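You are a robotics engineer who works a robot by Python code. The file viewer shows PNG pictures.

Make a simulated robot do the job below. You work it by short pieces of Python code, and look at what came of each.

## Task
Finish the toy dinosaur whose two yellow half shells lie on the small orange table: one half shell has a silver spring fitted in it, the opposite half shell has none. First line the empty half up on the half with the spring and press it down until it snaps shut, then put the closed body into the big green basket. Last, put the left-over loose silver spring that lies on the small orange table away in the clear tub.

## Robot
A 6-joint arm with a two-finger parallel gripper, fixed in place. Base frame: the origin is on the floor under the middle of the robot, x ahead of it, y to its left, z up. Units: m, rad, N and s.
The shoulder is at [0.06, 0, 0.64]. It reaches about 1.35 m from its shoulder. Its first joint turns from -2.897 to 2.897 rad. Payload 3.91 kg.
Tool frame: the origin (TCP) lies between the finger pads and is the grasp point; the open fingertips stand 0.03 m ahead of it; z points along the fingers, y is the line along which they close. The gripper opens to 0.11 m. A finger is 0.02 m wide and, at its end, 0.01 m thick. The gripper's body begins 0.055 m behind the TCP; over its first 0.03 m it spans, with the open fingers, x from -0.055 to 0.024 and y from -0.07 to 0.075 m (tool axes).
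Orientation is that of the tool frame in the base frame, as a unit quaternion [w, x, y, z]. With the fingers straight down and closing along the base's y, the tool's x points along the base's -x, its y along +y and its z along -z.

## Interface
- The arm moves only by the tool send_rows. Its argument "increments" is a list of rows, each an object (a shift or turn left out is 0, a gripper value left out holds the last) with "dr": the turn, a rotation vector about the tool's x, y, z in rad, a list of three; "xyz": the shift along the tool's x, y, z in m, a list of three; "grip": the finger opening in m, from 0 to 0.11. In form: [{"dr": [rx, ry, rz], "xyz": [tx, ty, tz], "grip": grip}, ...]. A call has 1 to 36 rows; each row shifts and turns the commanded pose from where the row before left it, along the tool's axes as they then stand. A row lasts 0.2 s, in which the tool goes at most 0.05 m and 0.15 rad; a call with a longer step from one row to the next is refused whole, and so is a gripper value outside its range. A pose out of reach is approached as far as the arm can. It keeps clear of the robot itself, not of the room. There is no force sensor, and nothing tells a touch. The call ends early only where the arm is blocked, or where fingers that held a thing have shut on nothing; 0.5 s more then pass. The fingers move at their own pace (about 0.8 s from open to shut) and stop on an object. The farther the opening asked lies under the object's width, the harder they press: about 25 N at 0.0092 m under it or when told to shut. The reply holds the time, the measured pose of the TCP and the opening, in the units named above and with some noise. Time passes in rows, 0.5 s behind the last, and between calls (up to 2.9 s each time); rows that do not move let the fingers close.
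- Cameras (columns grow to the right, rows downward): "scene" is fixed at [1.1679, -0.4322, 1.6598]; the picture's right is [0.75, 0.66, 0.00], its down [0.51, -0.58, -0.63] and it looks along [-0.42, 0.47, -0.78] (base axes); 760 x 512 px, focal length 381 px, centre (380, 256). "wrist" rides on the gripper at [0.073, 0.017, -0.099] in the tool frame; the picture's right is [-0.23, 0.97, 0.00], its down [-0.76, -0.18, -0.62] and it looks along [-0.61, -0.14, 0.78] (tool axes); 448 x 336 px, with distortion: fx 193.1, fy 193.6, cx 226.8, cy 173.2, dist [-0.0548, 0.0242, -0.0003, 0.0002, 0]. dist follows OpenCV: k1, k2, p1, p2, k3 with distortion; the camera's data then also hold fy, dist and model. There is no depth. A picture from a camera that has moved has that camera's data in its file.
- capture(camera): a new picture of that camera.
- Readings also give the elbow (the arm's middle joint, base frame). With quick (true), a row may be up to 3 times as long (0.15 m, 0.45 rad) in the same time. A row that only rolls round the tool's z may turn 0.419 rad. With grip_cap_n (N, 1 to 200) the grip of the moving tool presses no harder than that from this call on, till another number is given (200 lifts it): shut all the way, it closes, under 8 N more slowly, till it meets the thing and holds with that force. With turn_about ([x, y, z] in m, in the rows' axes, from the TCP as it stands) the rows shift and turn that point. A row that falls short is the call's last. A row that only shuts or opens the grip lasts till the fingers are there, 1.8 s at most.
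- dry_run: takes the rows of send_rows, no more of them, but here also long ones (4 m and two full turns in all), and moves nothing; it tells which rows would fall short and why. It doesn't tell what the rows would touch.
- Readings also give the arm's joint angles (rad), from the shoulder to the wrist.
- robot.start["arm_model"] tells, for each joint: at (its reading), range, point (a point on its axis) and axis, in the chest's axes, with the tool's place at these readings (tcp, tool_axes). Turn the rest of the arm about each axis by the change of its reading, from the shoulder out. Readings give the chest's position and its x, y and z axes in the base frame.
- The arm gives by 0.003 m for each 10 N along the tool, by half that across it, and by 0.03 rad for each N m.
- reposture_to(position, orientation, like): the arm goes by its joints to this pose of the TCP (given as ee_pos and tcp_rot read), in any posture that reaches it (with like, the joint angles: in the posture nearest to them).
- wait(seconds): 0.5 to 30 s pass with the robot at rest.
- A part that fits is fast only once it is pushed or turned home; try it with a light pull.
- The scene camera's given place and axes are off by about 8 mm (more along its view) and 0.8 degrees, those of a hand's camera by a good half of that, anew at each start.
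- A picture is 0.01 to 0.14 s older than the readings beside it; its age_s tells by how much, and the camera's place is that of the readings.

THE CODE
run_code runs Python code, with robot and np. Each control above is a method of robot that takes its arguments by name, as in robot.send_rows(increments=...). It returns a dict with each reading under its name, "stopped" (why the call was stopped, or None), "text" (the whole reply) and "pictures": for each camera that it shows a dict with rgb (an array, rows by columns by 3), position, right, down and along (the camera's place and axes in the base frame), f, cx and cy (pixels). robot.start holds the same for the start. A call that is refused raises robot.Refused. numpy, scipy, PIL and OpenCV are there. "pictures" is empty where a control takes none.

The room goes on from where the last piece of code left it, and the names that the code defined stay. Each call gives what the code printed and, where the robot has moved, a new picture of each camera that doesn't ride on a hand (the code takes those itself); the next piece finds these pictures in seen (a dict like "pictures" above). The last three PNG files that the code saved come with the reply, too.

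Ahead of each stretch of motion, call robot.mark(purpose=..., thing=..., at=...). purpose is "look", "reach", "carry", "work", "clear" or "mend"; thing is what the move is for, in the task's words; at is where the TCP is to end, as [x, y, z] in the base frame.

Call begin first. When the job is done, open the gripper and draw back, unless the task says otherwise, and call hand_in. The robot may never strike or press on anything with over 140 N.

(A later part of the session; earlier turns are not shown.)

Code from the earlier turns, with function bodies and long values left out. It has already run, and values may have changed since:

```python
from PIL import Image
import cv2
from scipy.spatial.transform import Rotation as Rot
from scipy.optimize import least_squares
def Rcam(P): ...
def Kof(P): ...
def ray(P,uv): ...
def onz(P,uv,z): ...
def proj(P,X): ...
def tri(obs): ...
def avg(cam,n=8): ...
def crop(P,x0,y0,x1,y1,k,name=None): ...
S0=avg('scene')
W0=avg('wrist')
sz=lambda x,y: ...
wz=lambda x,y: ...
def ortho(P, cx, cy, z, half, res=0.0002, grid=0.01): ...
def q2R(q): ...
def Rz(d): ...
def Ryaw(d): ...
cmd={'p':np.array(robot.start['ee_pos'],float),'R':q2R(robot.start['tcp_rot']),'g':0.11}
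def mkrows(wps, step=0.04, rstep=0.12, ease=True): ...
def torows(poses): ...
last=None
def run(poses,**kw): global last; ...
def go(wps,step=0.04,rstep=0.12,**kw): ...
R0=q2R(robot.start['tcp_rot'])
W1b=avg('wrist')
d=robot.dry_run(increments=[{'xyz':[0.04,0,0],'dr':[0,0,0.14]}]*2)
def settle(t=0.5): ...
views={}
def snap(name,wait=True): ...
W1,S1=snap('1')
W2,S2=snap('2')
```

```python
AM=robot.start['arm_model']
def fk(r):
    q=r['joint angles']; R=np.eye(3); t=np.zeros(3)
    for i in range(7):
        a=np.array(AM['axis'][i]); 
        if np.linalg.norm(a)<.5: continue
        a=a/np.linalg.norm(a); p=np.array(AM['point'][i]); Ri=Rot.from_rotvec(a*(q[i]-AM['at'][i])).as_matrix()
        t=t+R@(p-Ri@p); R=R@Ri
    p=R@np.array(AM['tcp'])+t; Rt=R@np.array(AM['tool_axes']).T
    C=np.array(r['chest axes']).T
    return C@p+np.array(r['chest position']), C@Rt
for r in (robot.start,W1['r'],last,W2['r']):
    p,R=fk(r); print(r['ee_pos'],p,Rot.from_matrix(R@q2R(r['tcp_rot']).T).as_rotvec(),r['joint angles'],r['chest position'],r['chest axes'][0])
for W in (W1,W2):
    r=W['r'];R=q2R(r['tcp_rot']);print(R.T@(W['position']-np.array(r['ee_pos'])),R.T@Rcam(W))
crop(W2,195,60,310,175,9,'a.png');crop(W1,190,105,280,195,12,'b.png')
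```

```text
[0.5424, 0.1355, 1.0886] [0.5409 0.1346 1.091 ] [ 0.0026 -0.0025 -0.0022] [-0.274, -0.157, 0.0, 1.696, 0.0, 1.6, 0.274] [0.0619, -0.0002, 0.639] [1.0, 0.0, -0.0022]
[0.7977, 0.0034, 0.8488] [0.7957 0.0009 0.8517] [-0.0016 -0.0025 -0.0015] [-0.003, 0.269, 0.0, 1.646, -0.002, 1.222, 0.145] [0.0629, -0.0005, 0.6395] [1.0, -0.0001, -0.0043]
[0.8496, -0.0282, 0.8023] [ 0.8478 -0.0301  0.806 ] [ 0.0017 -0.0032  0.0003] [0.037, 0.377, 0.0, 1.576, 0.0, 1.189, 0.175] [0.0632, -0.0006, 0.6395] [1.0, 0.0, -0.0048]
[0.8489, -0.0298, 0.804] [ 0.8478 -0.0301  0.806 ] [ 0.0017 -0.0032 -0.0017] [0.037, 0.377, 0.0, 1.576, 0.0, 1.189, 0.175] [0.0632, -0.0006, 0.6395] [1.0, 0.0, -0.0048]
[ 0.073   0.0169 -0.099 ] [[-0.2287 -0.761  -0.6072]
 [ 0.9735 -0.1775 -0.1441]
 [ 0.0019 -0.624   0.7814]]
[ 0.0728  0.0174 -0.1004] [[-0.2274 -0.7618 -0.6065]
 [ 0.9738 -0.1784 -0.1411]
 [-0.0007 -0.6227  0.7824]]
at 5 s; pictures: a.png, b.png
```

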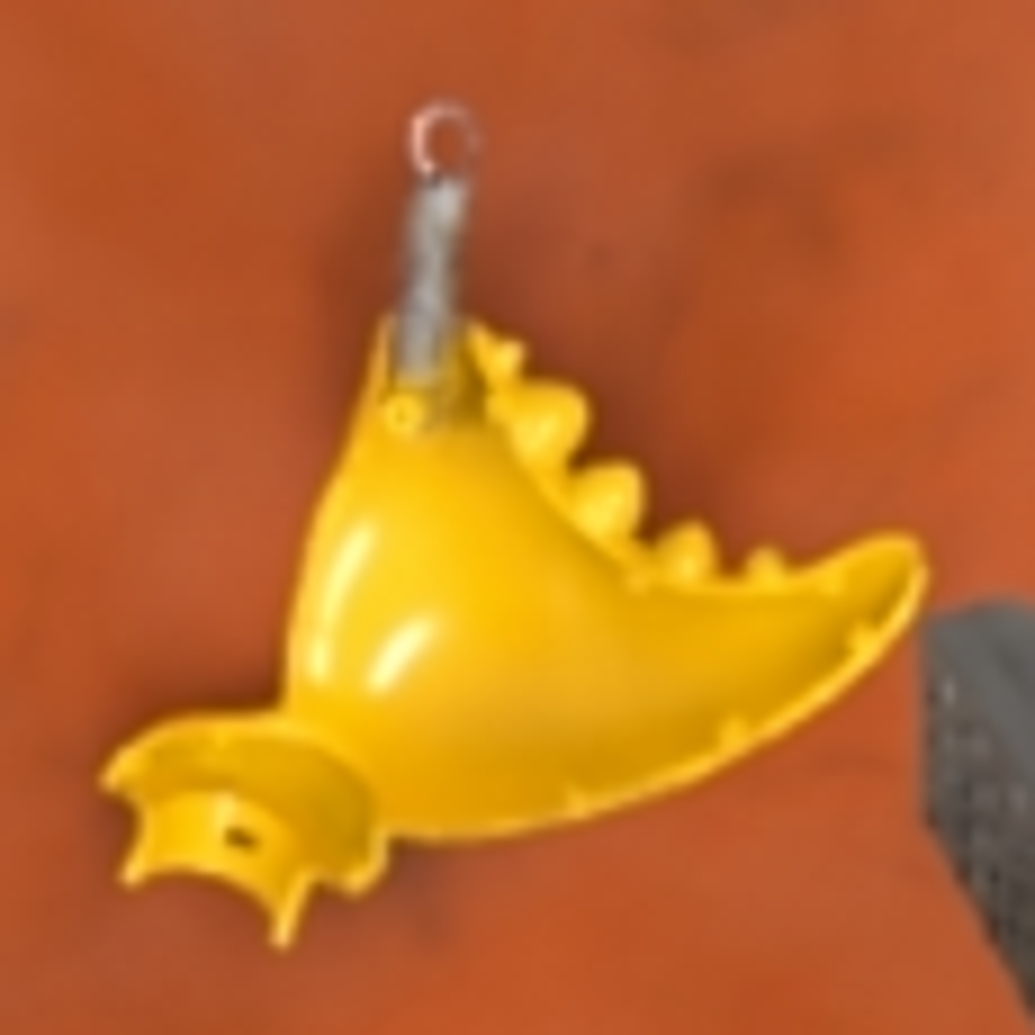

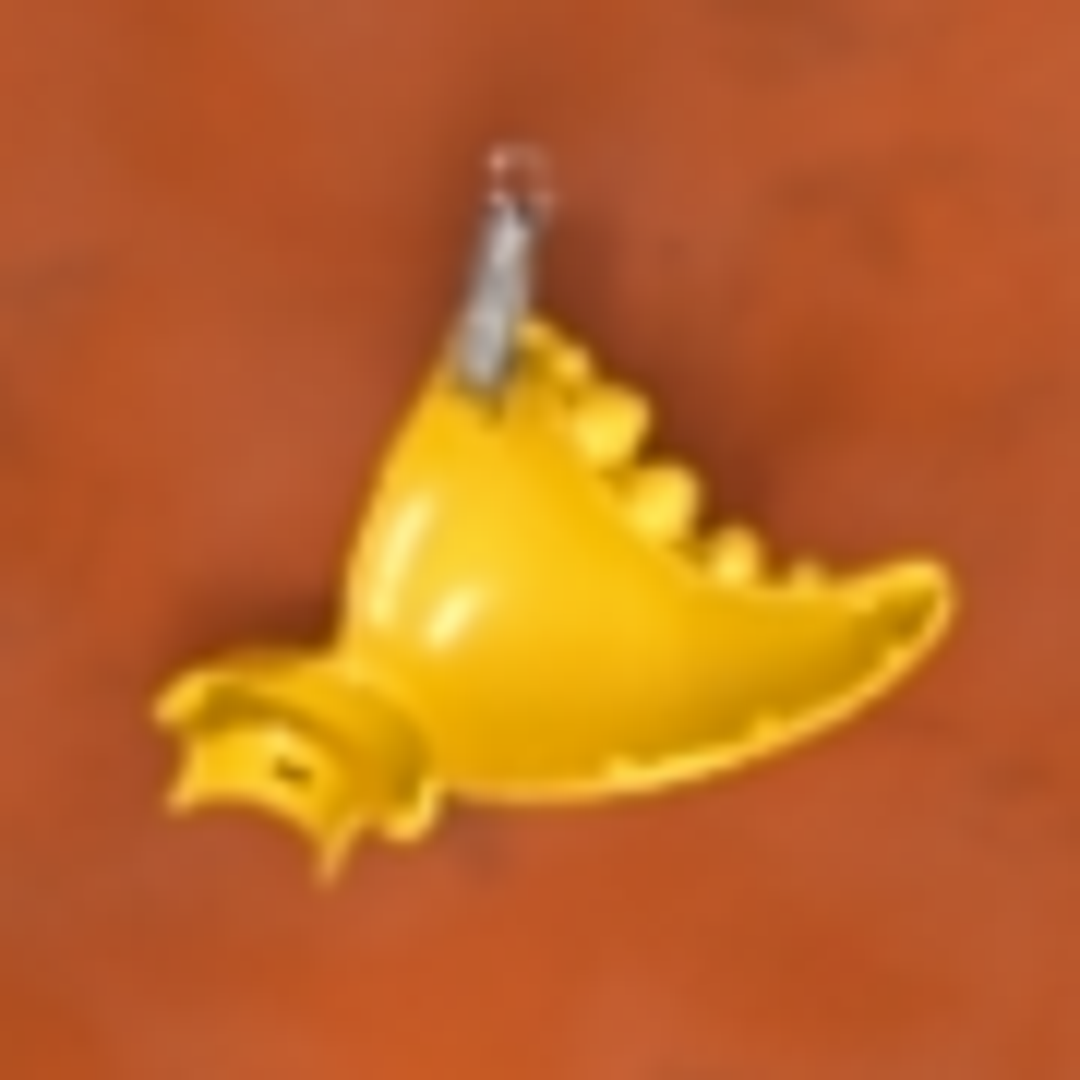

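```python
def cz(x0,y0,k): return lambda x,y:(x0+x/k-.5,y0+y/k-.5)
f2=cz(195,60,9);f1=cz(190,105,12);fs=cz(370,305,11)
ptsA={'ring':{'1':f1(518,177),'2':f2(445,140)},
'n1':{'1':f1(177,803),'2':f2(130,877)},
'n2':{'1':f1(326,873),'2':f2(282,940)},
'c1':{'1':f1(163,712),'2':f2(110,778)},
'c2':{'1':f1(412,830),'2':f2(358,886)},
'slot':{'1':f1(292,770),'2':f2(241,837)},
'tail':{'1':f1(938,575),'2':f2(912,547)},
'p1':{'1':f1(622,770),'2':f2(577,800)},
'p2':{'1':f1(768,727),'2':f2(733,732)},
'p3':{'1':f1(890,655),'2':f2(861,638)},
's3':{'1':f1(735,562),'2':f2(690,560)},
}
for k,o in ptsA.items(): print(k,tri([(views[v][0],uv) for v,uv in o.items()]))
```

```text
ring (array([0.8221, 0.0007, 0.715 ]), [array([-0.4, -0.1]), array([0.5, 0.1])])
n1 (array([ 0.8917, -0.0733,  0.7052]), [array([-0.4,  0.1]), array([ 0.6, -0.1])])
n2 (array([ 0.9116, -0.06  ,  0.703 ]), [array([-0.2, -0. ]), array([0.3, 0. ])])
c1 (array([ 0.8746, -0.0667,  0.7099]), [array([-0.4,  0.1]), array([ 0.6, -0.1])])
c2 (array([ 0.905 , -0.045 ,  0.7078]), [array([-0.5, -0.1]), array([0.6, 0.1])])
slot (array([ 0.8943, -0.0578,  0.7019]), [array([-0.4, -0. ]), array([ 0.5, -0. ])])
tail (array([0.8759, 0.0304, 0.7307]), [array([-0., -0.]), array([0.1, 0. ])])
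p1 (array([ 0.8974, -0.0131,  0.7192]), [array([-0.1, -0. ]), array([0.1, 0.1])])
p2 (array([0.8898, 0.0069, 0.7298]), [array([-0., -0.]), array([0.1, 0. ])])
p3 (array([0.883 , 0.0228, 0.7326]), [array([-0.1, -0.1]), array([0.2, 0.1])])
s3 (array([0.8721, 0.009 , 0.7214]), [array([-0.1, -0.1]), array([0.2, 0.1])])
at 5 s; pictures: none, as the robot has not moved
```

```python
r=go([([0.885,-0.055,0.785],Ryaw(-24),None)],step=0.03)
W3,S3=snap('3')
crop(W3,0,0,448,336,3,'w.png')
```

```text
t 6.0 pos [0.8824, -0.0545, 0.7862] err mm [-2.6  0.5  1.2] rot err [ 0.0067  0.0027 -0.0041] open 0.1101 stopped None q [0.068, 0.44, 0.0, 1.513, 0.007, 1.187, 0.351]
settled [0.8826, -0.0547, 0.7859] err mm [-2.4  0.3  0.9] rot [ 0.0067  0.0027 -0.0022] open 0.1101
at 6 s; pictures: scene, w.png
```

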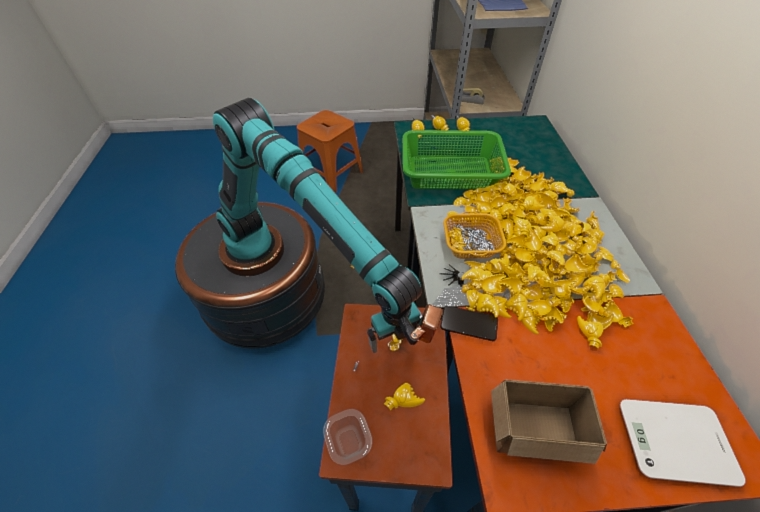

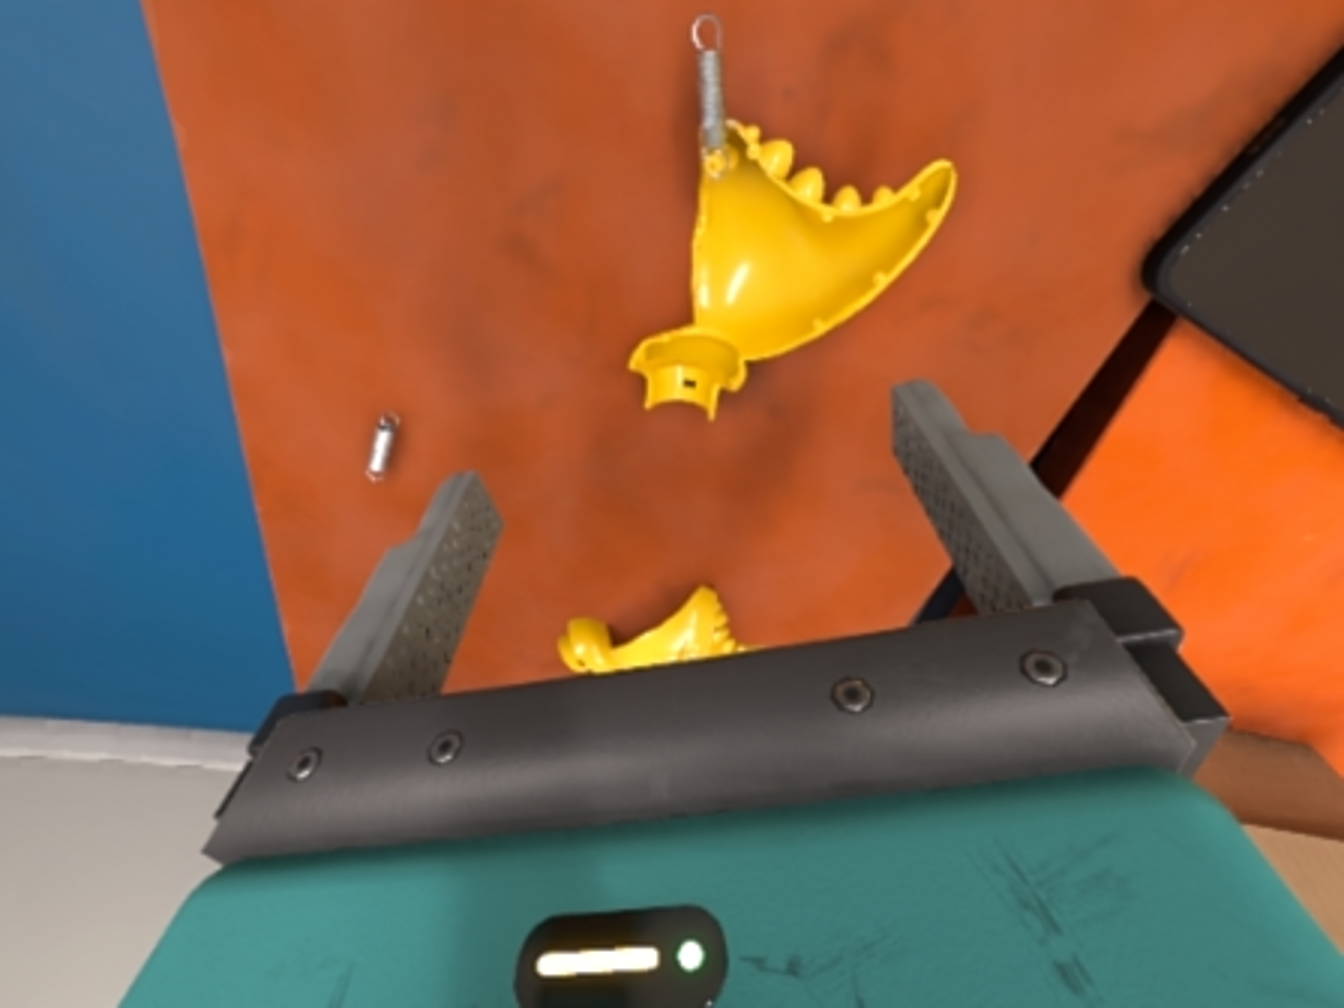

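```python
robot.mark(purpose='reach',thing='the empty half shell',at=[1.0,-0.138,0.72])
r=go([([0.955,-0.11,0.782],Ryaw(0),0.10)],step=0.03)
W4,S4=snap('4')
crop(W4,0,0,448,336,3,'w.png')
```

```text
t 7.8 pos [0.9522, -0.11, 0.7833] err mm [-2.8  0.   1.3] rot err [ 0.004  0.006 -0.002] open 0.0999 stopped None q [0.124, 0.569, 0.0, 1.306, 0.003, 1.267, -0.126]
settled [0.9526, -0.1103, 0.7832] err mm [-2.4 -0.3  1.2] rot [ 0.004  0.006 -0.002] open 0.0999
at 8 s; pictures: scene, w.png
```

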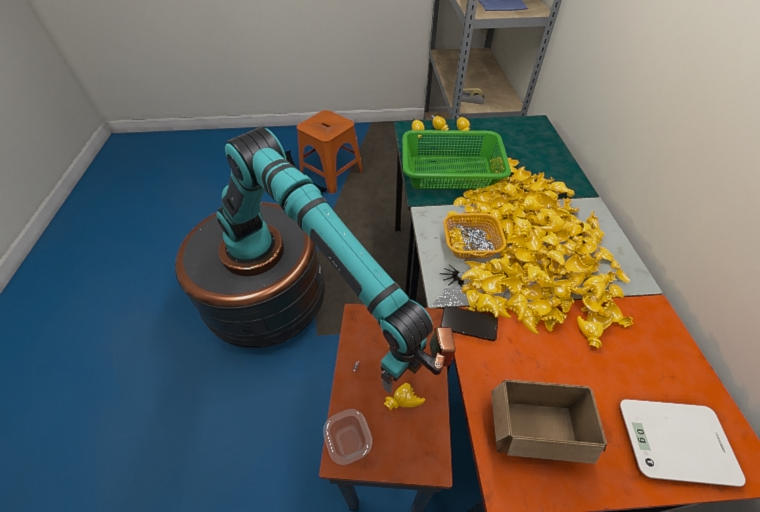

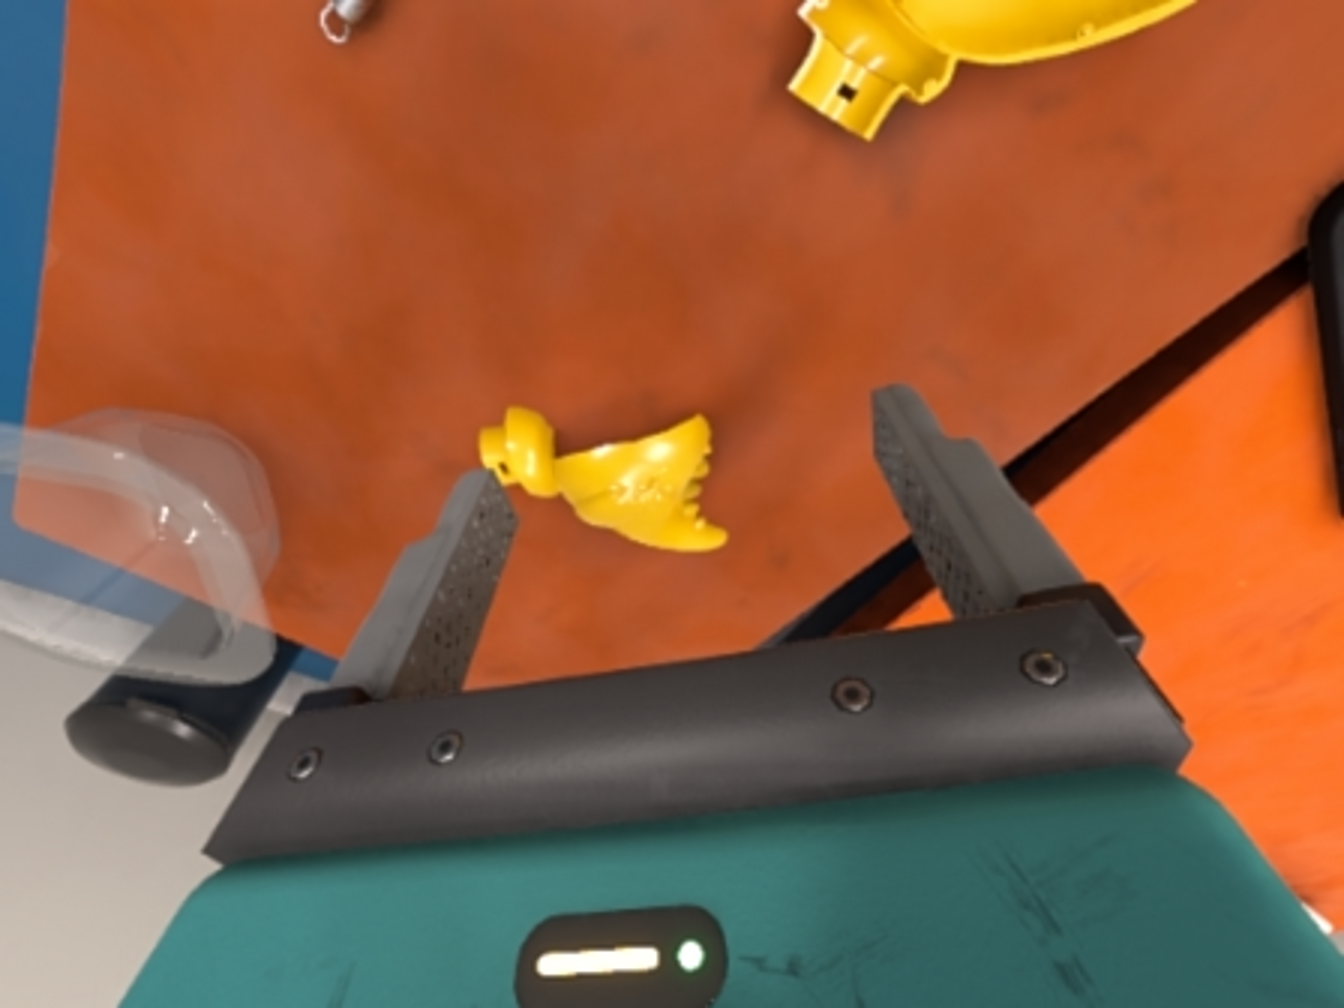

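```python
views['0']=(W0,S0); W0['r']=robot.start
ims=[ortho(P,0.90,-0.07,0.69,0.18,0.0008,0) for P in (W1,W2,W3,W4,S0,W0)]
Image.fromarray(np.vstack([np.hstack(ims[:3]),np.hstack(ims[3:])])).save('a.png')
crop(W3,200,0,330,145,8,'b.png')
a=np.array(crop(W4,255,0,405,55,8));b=np.array(crop(W4,130,120,280,195,8))
Image.fromarray(np.vstack([a,b])).save('c.png')
```

```text
at 8 s; pictures: a.png, b.png, c.png
```

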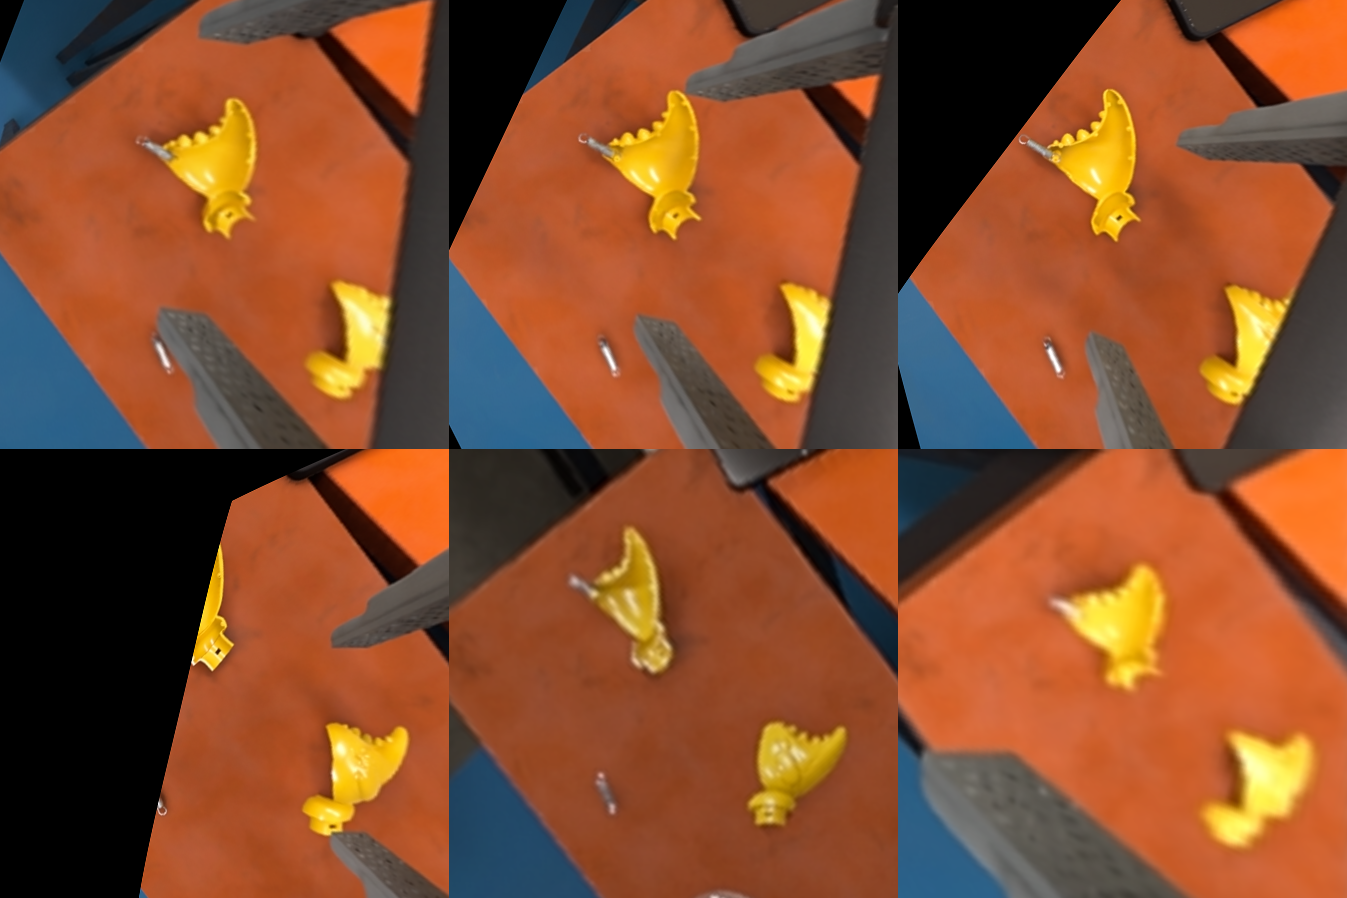

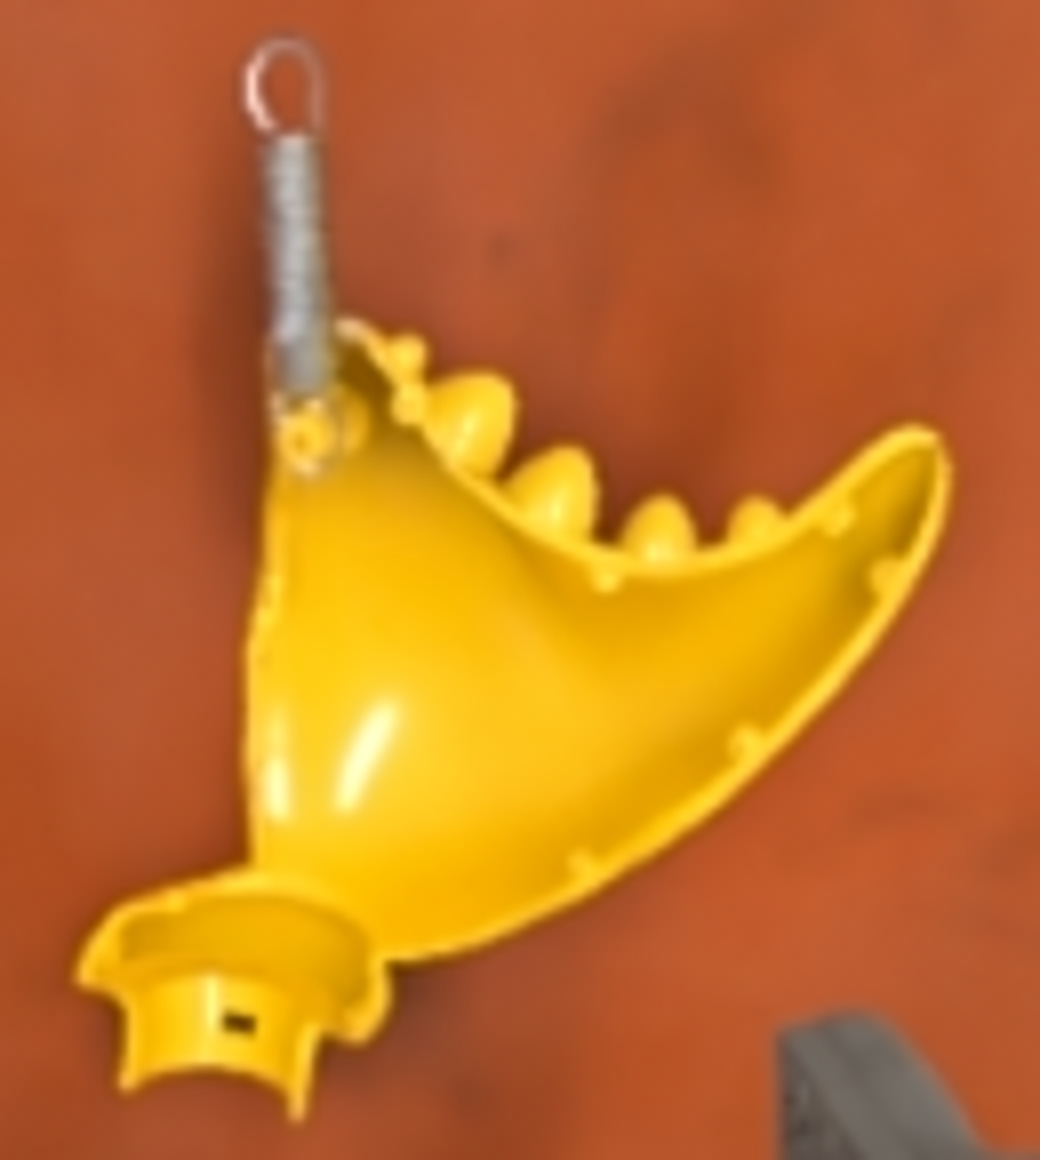

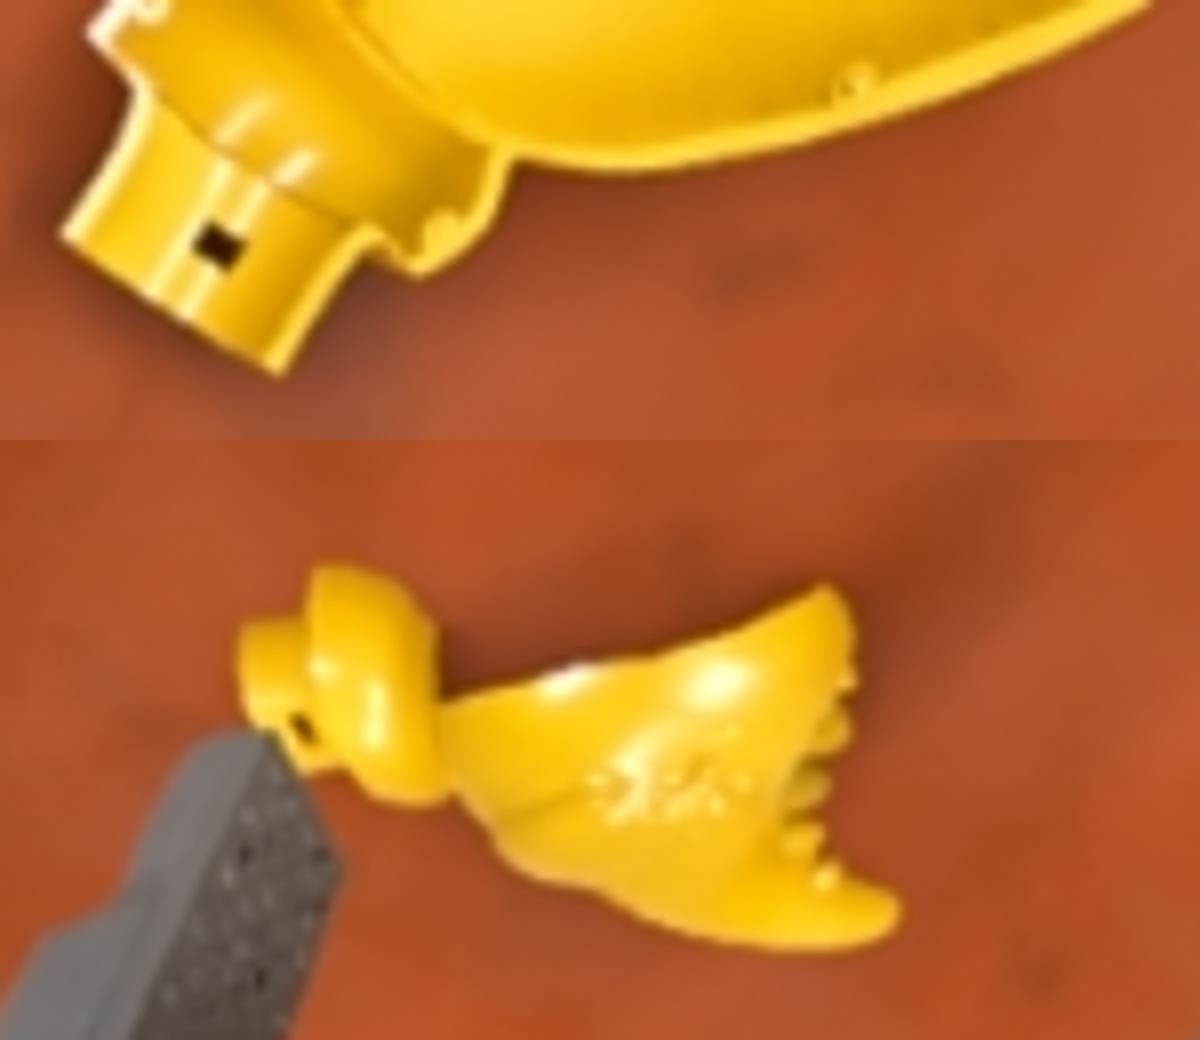

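```python
r=go([([0.997,-0.137,0.765],Ryaw(14),0.085)],step=0.03)
W5,S5=snap('5')
crop(W5,0,0,448,336,3,'w.png')
```

```text
t 9.5 pos [0.9951, -0.1371, 0.7669] err mm [-1.9 -0.1  1.9] rot err [ 0.0017  0.0022 -0.0038] open 0.0852 stopped None q [0.147, 0.66, 0.0, 1.18, 0.0, 1.3, -0.387]
settled [0.9969, -0.138, 0.767] err mm [-0.1 -1.   2. ] rot [ 0.0017  0.0022 -0.0038] open 0.0852
at 10 s; pictures: scene, w.png
```

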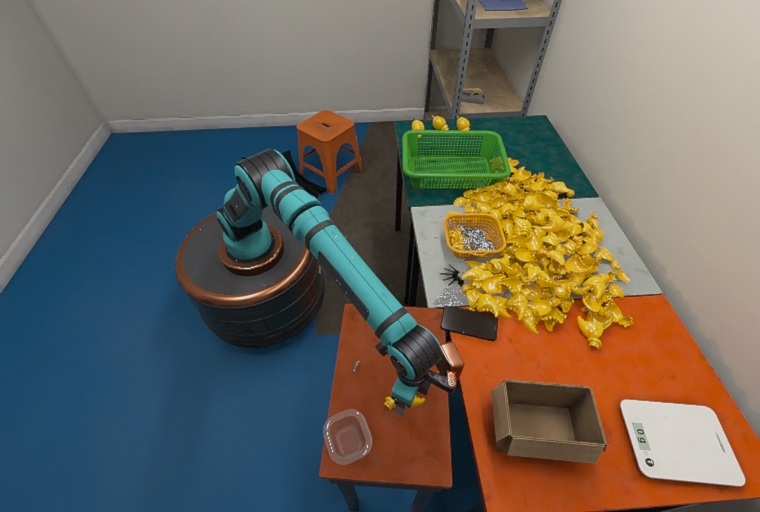

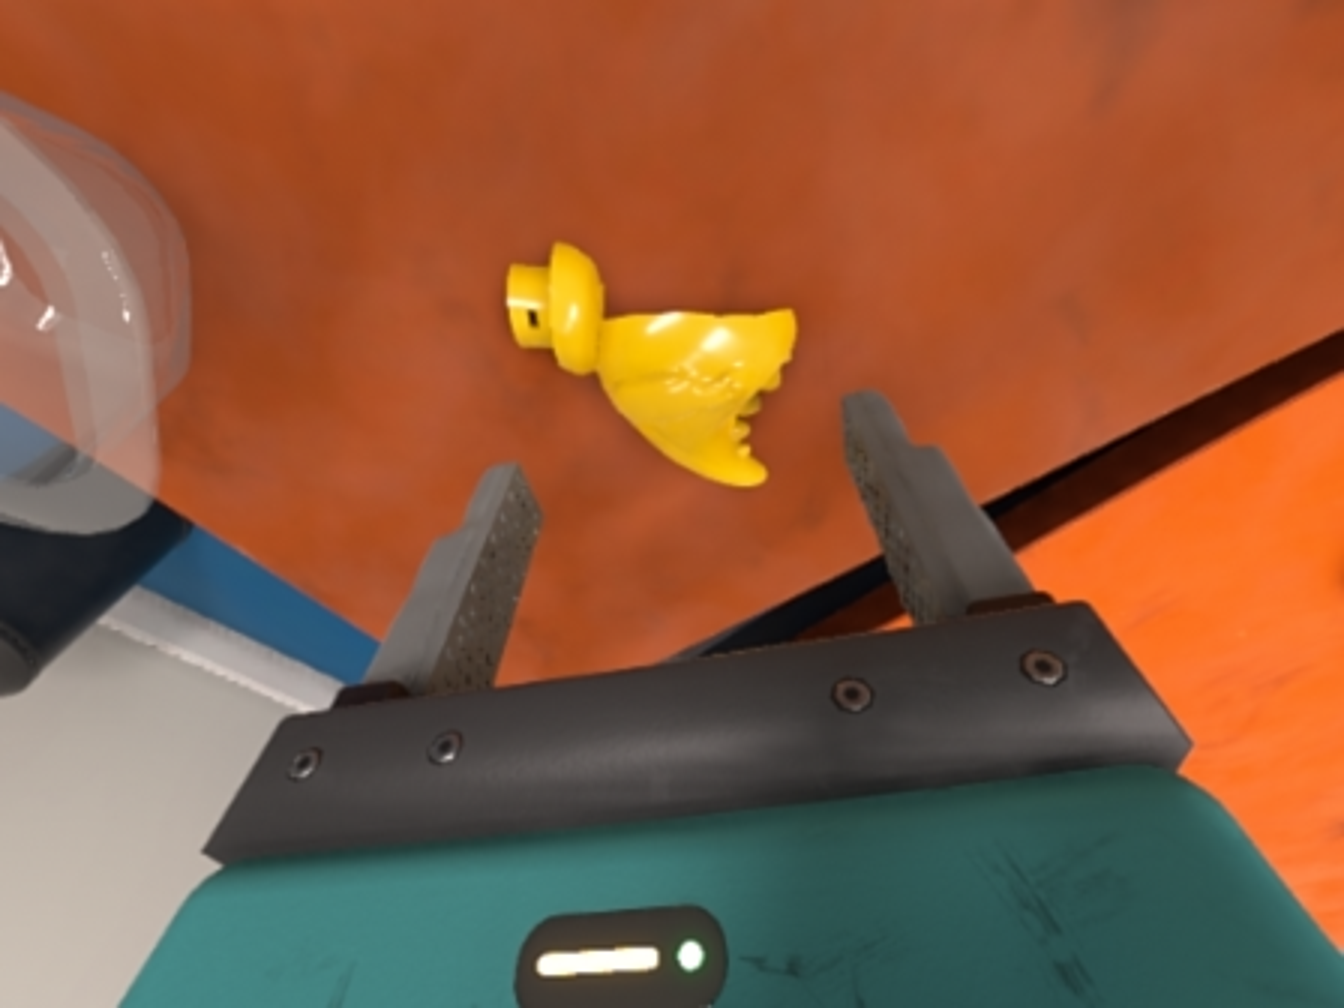

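```python
crop(W5,160,70,275,170,10,'a.png')
rows_=[]
for W in (W3,W4,W5):
    rows_.append(np.hstack([np.array(crop(W,135,145,195,190,10)),np.array(crop(W,270,118,330,163,10))]))
Image.fromarray(np.vstack(rows_)).save('b.png')
def hp(P,cx=0.92,cy=-0.1,z=0.69,half=0.26,res=0.001):
    im=ortho(P,cx,cy,z,half,res,0).astype(np.float32)
    r,g,b=im[...,0]+1,im[...,1]+1,im[...,2]+1
    m=((g/r>0.33)&(g/r<0.6)&(b/r<0.45)&(r>100)&(b/r>0.1)).astype(np.uint8)
    m=cv2.erode(m,np.ones((9,9),np.uint8)).astype(np.float32)
    f=np.log(r+g+2*b)
    G=lambda a,s:cv2.GaussianBlur(a*m,(0,0),s)/(cv2.GaussianBlur(m,(0,0),s)+1e-6)
    return (G(f,1.3)-G(f,6))*m,m
ims=[np.clip(128+hp(P)[0]*3000,0,255).astype(np.uint8) for P in (W1,W2,W3,W4,W5,S0)]
Image.fromarray(np.vstack([np.hstack(ims[:3]),np.hstack(ims[3:])])).save('c.png')
for k in '012345':
    r=views[k][0]['r'];p,R=fk(r);print(k,np.array(r['ee_pos'])-p,Rot.from_matrix(q2R(r['tcp_rot'])@R.T).as_rotvec())
```

```text
0 [ 0.0015  0.0009 -0.0024] [-0.0026  0.0025  0.0022]
1 [ 0.002   0.0025 -0.0029] [0.0016 0.0025 0.0015]
2 [ 0.0011  0.0003 -0.002 ] [-0.0017  0.0032  0.0017]
3 [ 0.0022  0.0013 -0.0015] [ 0.0018  0.0038 -0.    ]
4 [ 0.0019  0.0013 -0.0007] [ 0.0002  0.0025 -0.0009]
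5 [ 0.0034  0.0014 -0.0027] [0.0011 0.0011 0.0017]
at 10 s; pictures: a.png, b.png, c.png
```

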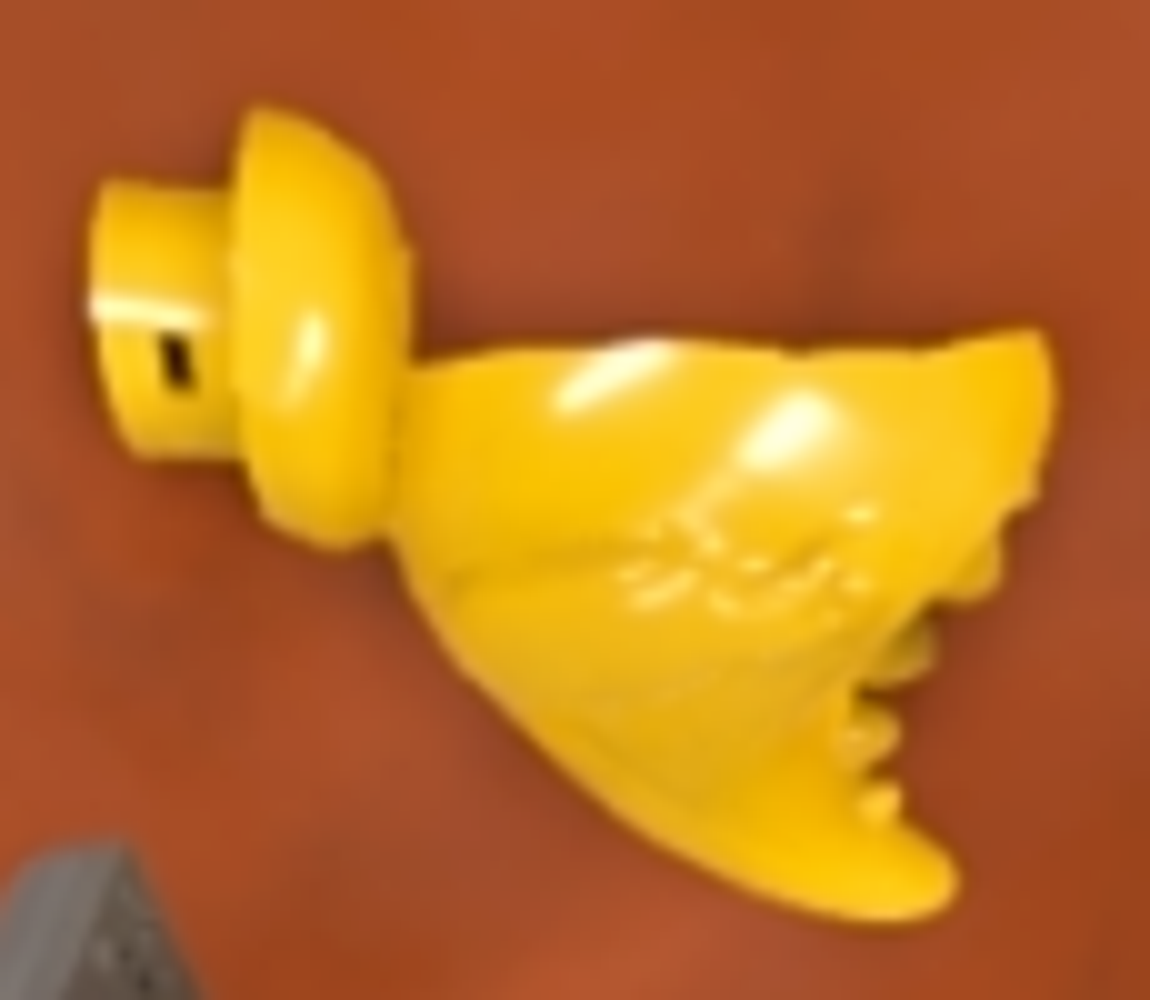

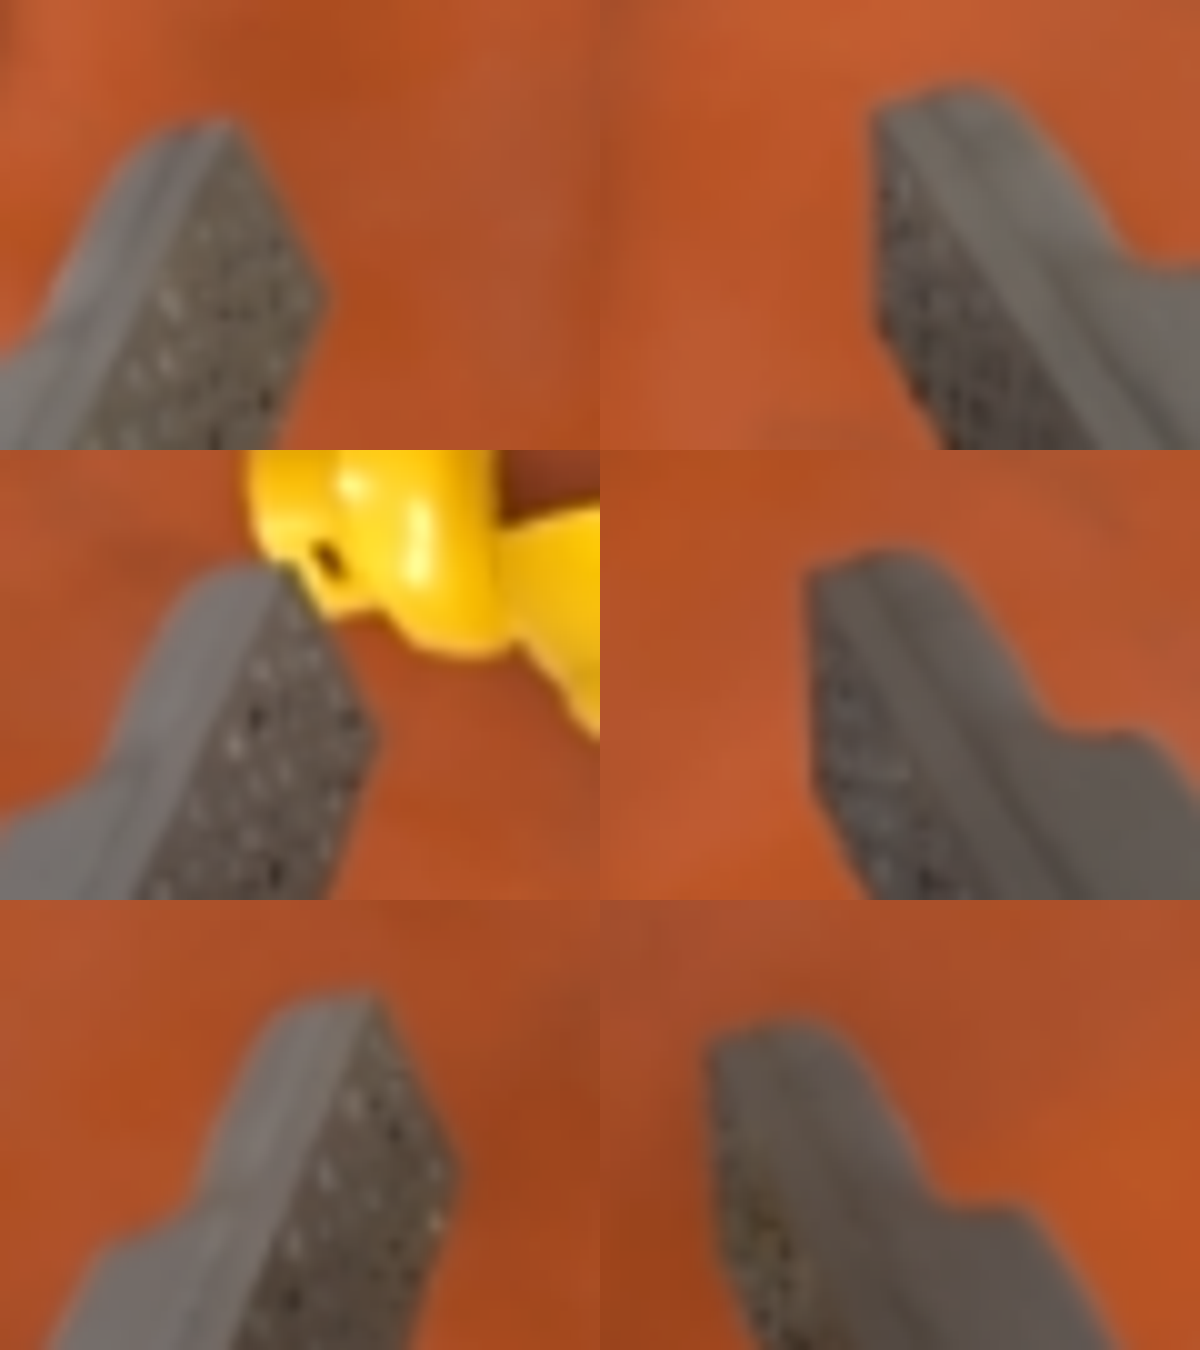

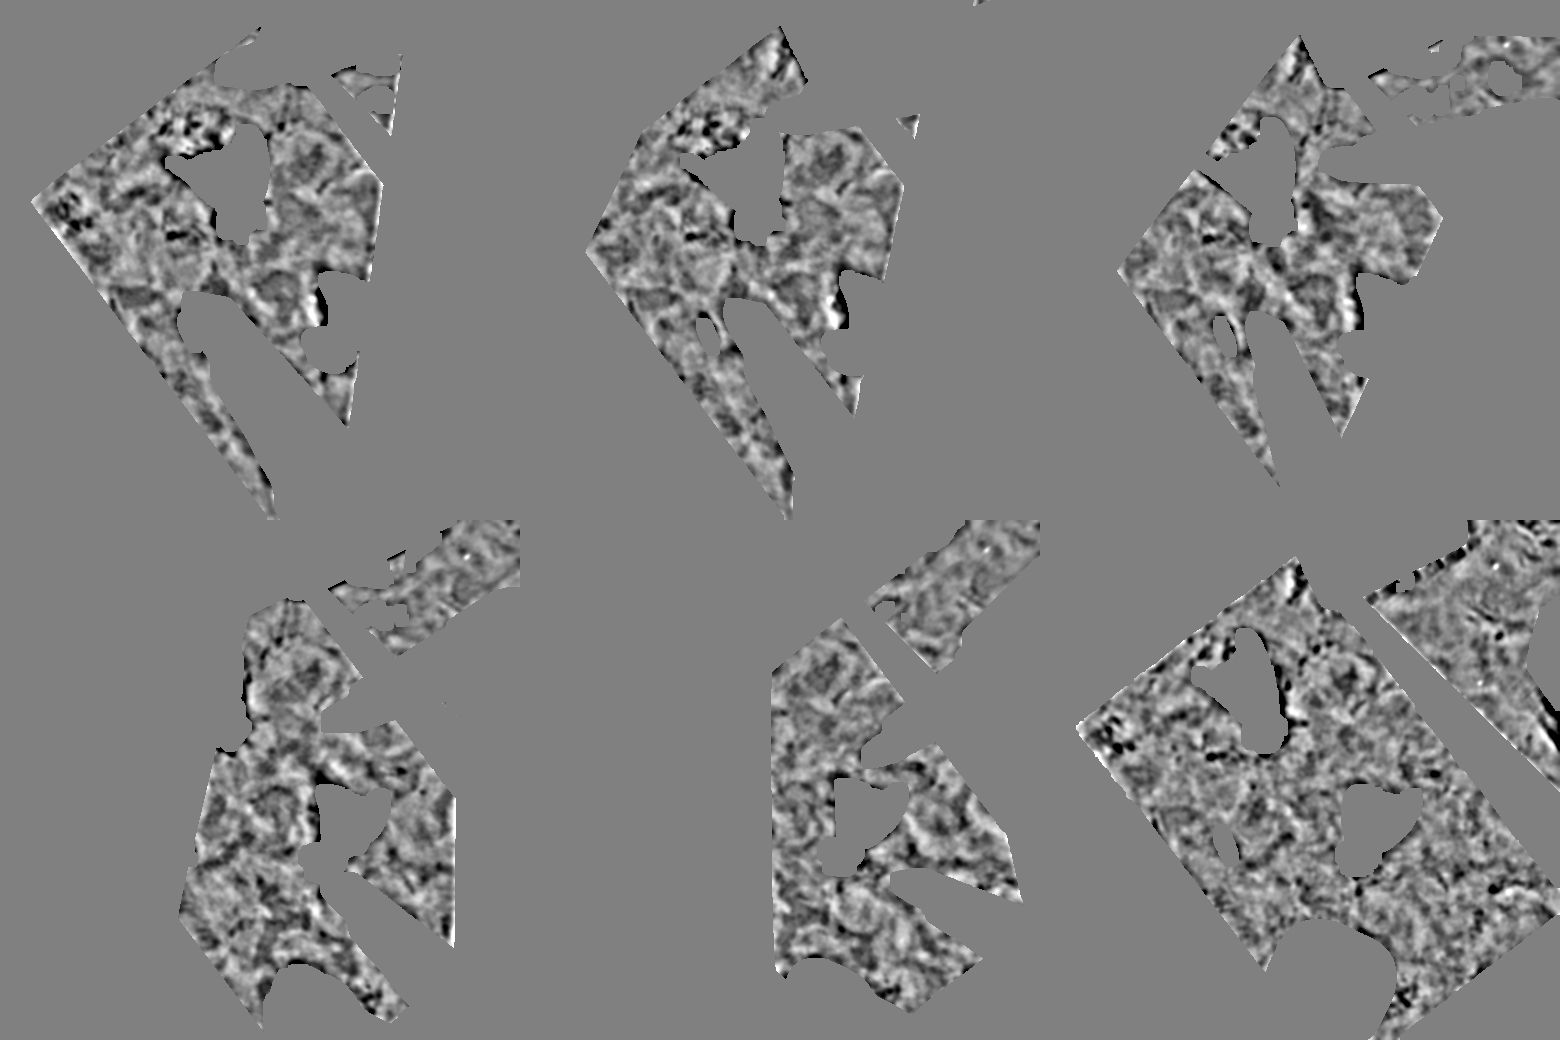

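```python
CX,CY,HALF,RES,ZT0=0.92,-0.1,0.26,0.001,0.69
poly=onz(S0,[sz(270,85),sz(858,118),sz(910,1183),sz(118,1118)],0.69)
def hp2(P):
    im=ortho(P,CX,CY,ZT0,HALF,RES,0).astype(np.float32)
    r,g,b=im[...,0]+1,im[...,1]+1,im[...,2]+1
    m=((g/r>0.33)&(g/r<0.6)&(b/r<0.45)&(r>100)&(b/r>0.1)).astype(np.uint8)
    pm=np.zeros_like(m);cv2.fillPoly(pm,[np.c_[(poly[:,0]-CX+HALF)/RES,(CY+HALF-poly[:,1])/RES].astype(np.int32)],1)
    m=cv2.erode(m*pm,np.ones((13,13),np.uint8)).astype(np.float32)
    G=lambda a,s:cv2.GaussianBlur(a*m,(0,0),s)/(cv2.GaussianBlur(m,(0,0),s)+1e-6)
    out=[]
    for f in (np.log(r+g+2*b),np.log(b/r)):
        h=(G(f,1.5)-G(f,6))*m; out.append(h/h[m>0].std())
    return np.dstack(out),m
def cam0(k): return S0 if k=='S' else views[k][0]
HP={}
def match(a,b,h=18,sr=9,thr=0.75):
    for k in(a,b):
        if k not in HP: HP[k]=hp2(cam0(k))
    (A,ma),(B,mb)=HP[a],HP[b]; out=[]; n=A.shape[0]
    for y in range(h+sr,n-h-sr,18):
        for x in range(h+sr,n-h-sr,18):
            if ma[y-h:y+h+1,x-h:x+h+1].mean()<0.97 or mb[y-h:y+h+1,x-h:x+h+1].mean()<0.97: continue
            c=cv2.matchTemplate(B[y-h-sr:y+h+sr+1,x-h-sr:x+h+sr+1],A[y-h:y+h+1,x-h:x+h+1],cv2.TM_CCOEFF_NORMED)
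            j,i=np.unravel_index(c.argmax(),c.shape)
            if c[j,i]<thr or min(i,j)==0 or max(i,j)==2*sr: continue
            dx=i-sr+0.5*(c[j,i-1]-c[j,i+1])/(c[j,i-1]-2*c[j,i]+c[j,i+1]); dy=j-sr+0.5*(c[j-1,i]-c[j+1,i])/(c[j-1,i]-2*c[j,i]+c[j+1,i])
            w=lambda x,y:[CX-HALF+x*RES,CY+HALF-y*RES,ZT0]
            out.append(np.r_[proj(cam0(a),w(x,y))[0],proj(cam0(b),w(x+dx,y+dy))[0]])
    return np.array(out)
M={}
import itertools
for a,b in itertools.combinations(['1','2','3','4','5','S'],2):
    m=match(a,b,thr=0.6 if b=='S' else 0.75)
    if len(m): M[a,b]=m
print({k:len(v) for k,v in M.items()})
f3=cz(200,0,8);f4=cz(255,0,8);f4b=lambda x,y:cz(130,120,8)(x,y-440);f5=cz(160,70,10)
for k,uv in dict(ring=(286,88),n1=(128,1087),n2=(297,1116),c1=(82,978),c2=(360,1038),slot=(239,1021),tail=(927,432),p1=(583,863),p2=(745,741),p3=(886,577)).items(): ptsA[k]['3']=f3(*uv)
for k,uv in dict(n1=(68,235),n2=(276,372),c1=(90,35),c2=(420,273),slot=(219,246),p1=(857,82)).items(): ptsA[k]['4']=f4(*uv)
ptsA.pop('s3',None)
ptsA['p4']={'2':f2(831,584),'3':f3(837,517)};ptsA['p5']={'2':f2(637,581),'3':f3(606,580)};ptsA['post']={'2':f2(402,413),'3':f3(301,440)};ptsA['p6']={'2':f2(497,408),'3':f3(408,406)}
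ptsA['top']={'1':f1(530,326),'2':f2(474,326),'3':f3(343,326)}
ptsB={'Bslot':{'4':f4b(302,726),'5':f5(177,363),'S':fs(212,1087)},'Bn1':{'4':f4b(245,622),'5':f5(103,180)},'Bc1':{'4':f4b(316,567),'5':f5(250,104)},'Btop':{'4':f4b(828,586),'5':f5(1040,328)}}
gl=cz(135,145,10);gr=lambda x,y:cz(270,118,10)(x-600,y)
fing=[(0.1101,-1,1,gl(235,117)),(0.1101,-1,-1,gl(333,297)),(0.1101,1,1,gr(870,108)),(0.1101,1,-1,gr(875,328)),
(0.0999,-1,1,gl(293,560-450)),(0.0999,-1,-1,gl(384,738-450)),(0.0999,1,1,gr(803,573-450)),(0.0999,1,-1,gr(812,790-450)),
(0.0852,-1,1,gl(376,987-900)),(0.0852,-1,-1,gl(464,1168-900)),(0.0852,1,1,gr(702,1043-900)),(0.0852,1,-1,gr(719,1258-900))]
Rc0=Rot.from_matrix(np.mean([q2R(views[k][0]['r']['tcp_rot']).T@Rcam(views[k][0]) for k in '012345'],0)).as_matrix(); pc0=np.array([0.0732,0.017,-0.0993])
def mkcam(P,p,R):
    Q=dict(P);Q['position']=p;Q['right'],Q['down'],Q['along']=R.T;return Q
FKOFF=np.array([0.002,0.0013,-0.002]);FKROT=Rot.from_rotvec([0.0,0.0026,0.001]).as_matrix()
def tool(r):
    p,R=fk(r); R=Rot.from_matrix(FKROT@R).as_matrix(); return p+FKOFF,R
rv=lambda v:Rot.from_rotvec(v).as_matrix()
def BA(keys,pts,usefing=True):
    T={k:tool(views[k][0]['r']) for k in keys}
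    def cams(x):
        pc=pc0+x[0:3];Rc=rv(x[3:6])@Rc0
        C={'S':mkcam(S0,S0['position']+x[6:9],rv(x[9:12])@Rcam(S0)),'T':mkcam(W0,pc,Rc)}
        for i,k in enumerate(keys):
            d=x[15+6*i:21+6*i];p,R=T[k];R=rv(d[3:])@R;p=p+d[:3];C[k]=mkcam(views[k][0],p+R@pc,R@Rc);C[k]['tool']=(p,R)
        return C
    def res(x,v=False):
        C=cams(x);zt=0.69+x[12]
        r=[x[0:3]/0.004,x[3:6]/0.008,x[6:9]/0.008,x[9:12]/0.012,[x[13]/0.002,x[14]/0.001]]
        r.append(x[15:]/np.tile([.0005]*3+[.001]*3,len(keys)))
        for (a,b),m in M.items():
            if a in C and b in C:
                e=(onz(C[a],m[:,:2],zt)-onz(C[b],m[:,2:],zt))[:,:2].ravel();r.append(e/(0.001 if b=='S' else 0.0006))
                if v: print(a,b,len(m),'rms mm %.2f'%(e.std()*1e3),end='; ')
        for k,o in pts.items():
            ob=[(C[c],uv) for c,uv in o.items()];X,e=tri(ob)
            r.append(np.concatenate([proj(P,X)[0]-uv for P,uv in ob])/0.3)
            if v: print(k,X,np.abs(e).max())
        if usefing:
            e=np.array([proj(C['T'],[sx*(0.01+x[13]),sy*o/2,0.03+x[14]])[0]-uv for o,sy,sx,uv in fing]);r.append(e.ravel()/0.5)
            if v: print('fing',e.std())
        return np.concatenate(r)
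    s=least_squares(res,np.zeros(15+6*len(keys)),x_scale=0.001,loss='soft_l1');res(s.x,True)
    sd=np.sqrt(np.diag(np.linalg.inv(s.jac.T@s.jac)))
    print(s.x[:15],sd[:15],s.x[15:].reshape(-1,6),sep='\n')
    return cams(s.x),0.69+s.x[12]
C,ZT=BA(list('12345'),{**ptsA,**ptsB});print(ZT)
```

```text
{('1', '2'): 59, ('1', '3'): 40, ('1', '4'): 17, ('1', 'S'): 59, ('2', '3'): 38, ('2', '4'): 13, ('2', 'S'): 52, ('3', '4'): 16, ('3', 'S'): 46, ('4', '5'): 24, ('4', 'S'): 56, ('5', 'S'): 19}
1 2 59 rms mm 0.24; 1 3 40 rms mm 0.27; 1 4 17 rms mm 0.48; 1 S 59 rms mm 0.58; 2 3 38 rms mm 0.28; 2 4 13 rms mm 0.36; 2 S 52 rms mm 0.57; 3 4 16 rms mm 0.26; 3 S 46 rms mm 0.48; 4 5 24 rms mm 0.26; 4 S 56 rms mm 0.48; 5 S 19 rms mm 0.43; ring [0.8135 0.0044 0.7188] 0.2
n1 [ 0.8801 -0.0667  0.7127] 0.4
n2 [ 0.8935 -0.0507  0.7189] 0.5
c1 [ 0.8666 -0.0628  0.7112] 0.5
c2 [ 0.889  -0.038   0.7205] 0.7
slot [ 0.8839 -0.0523  0.7071] 0.1
tail [0.8643 0.0337 0.7375] 0.2
p1 [ 0.883  -0.0079  0.7293] 0.5
p2 [0.8794 0.0108 0.7344] 0.3
p3 [0.8726 0.0264 0.7373] 0.2
p4 [0.8667 0.0254 0.7345] 0.1
p5 [0.8606 0.007  0.7288] 0.0
post [ 0.8349 -0.0094  0.7239] 0.1
p6 [ 0.8385 -0.0002  0.7243] 0.2
top [ 0.8309 -0.0004  0.7174] 1.1
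Bslot [ 0.9679 -0.179   0.7085] 0.6
Bn1 [ 0.9563 -0.1864  0.6965] 0.0
Bc1 [ 0.9499 -0.1728  0.6984] 0.2
Btop [ 0.9657 -0.1067  0.7028] 0.2
fing 0.18338309333001407
[ 0.0075  0.0016 -0.0014 -0.0008  0.0049 -0.006   0.0045 -0.0069  0.0005
  0.0124  0.0149 -0.0027  0.0077 -0.0004  0.0001]
[0.0003 0.0003 0.001  0.0014 0.0018 0.0021 0.0034 0.0035 0.0033 0.0034
 0.0032 0.0023 0.0012 0.0001 0.001 ]
[[ 0.0005  0.0001 -0.0002  0.0012  0.0001  0.0004]
 [-0.0003 -0.0002  0.0001 -0.     -0.0007  0.0008]
 [-0.0001 -0.      0.0001 -0.0002  0.0003 -0.0008]
 [-0.     -0.0002  0.0008 -0.0005  0.0003 -0.0005]
 [ 0.      0.0004 -0.0006  0.     -0.      0.0001]]
0.6976742733315706
at 10 s; pictures: none, as the robot has not moved
```

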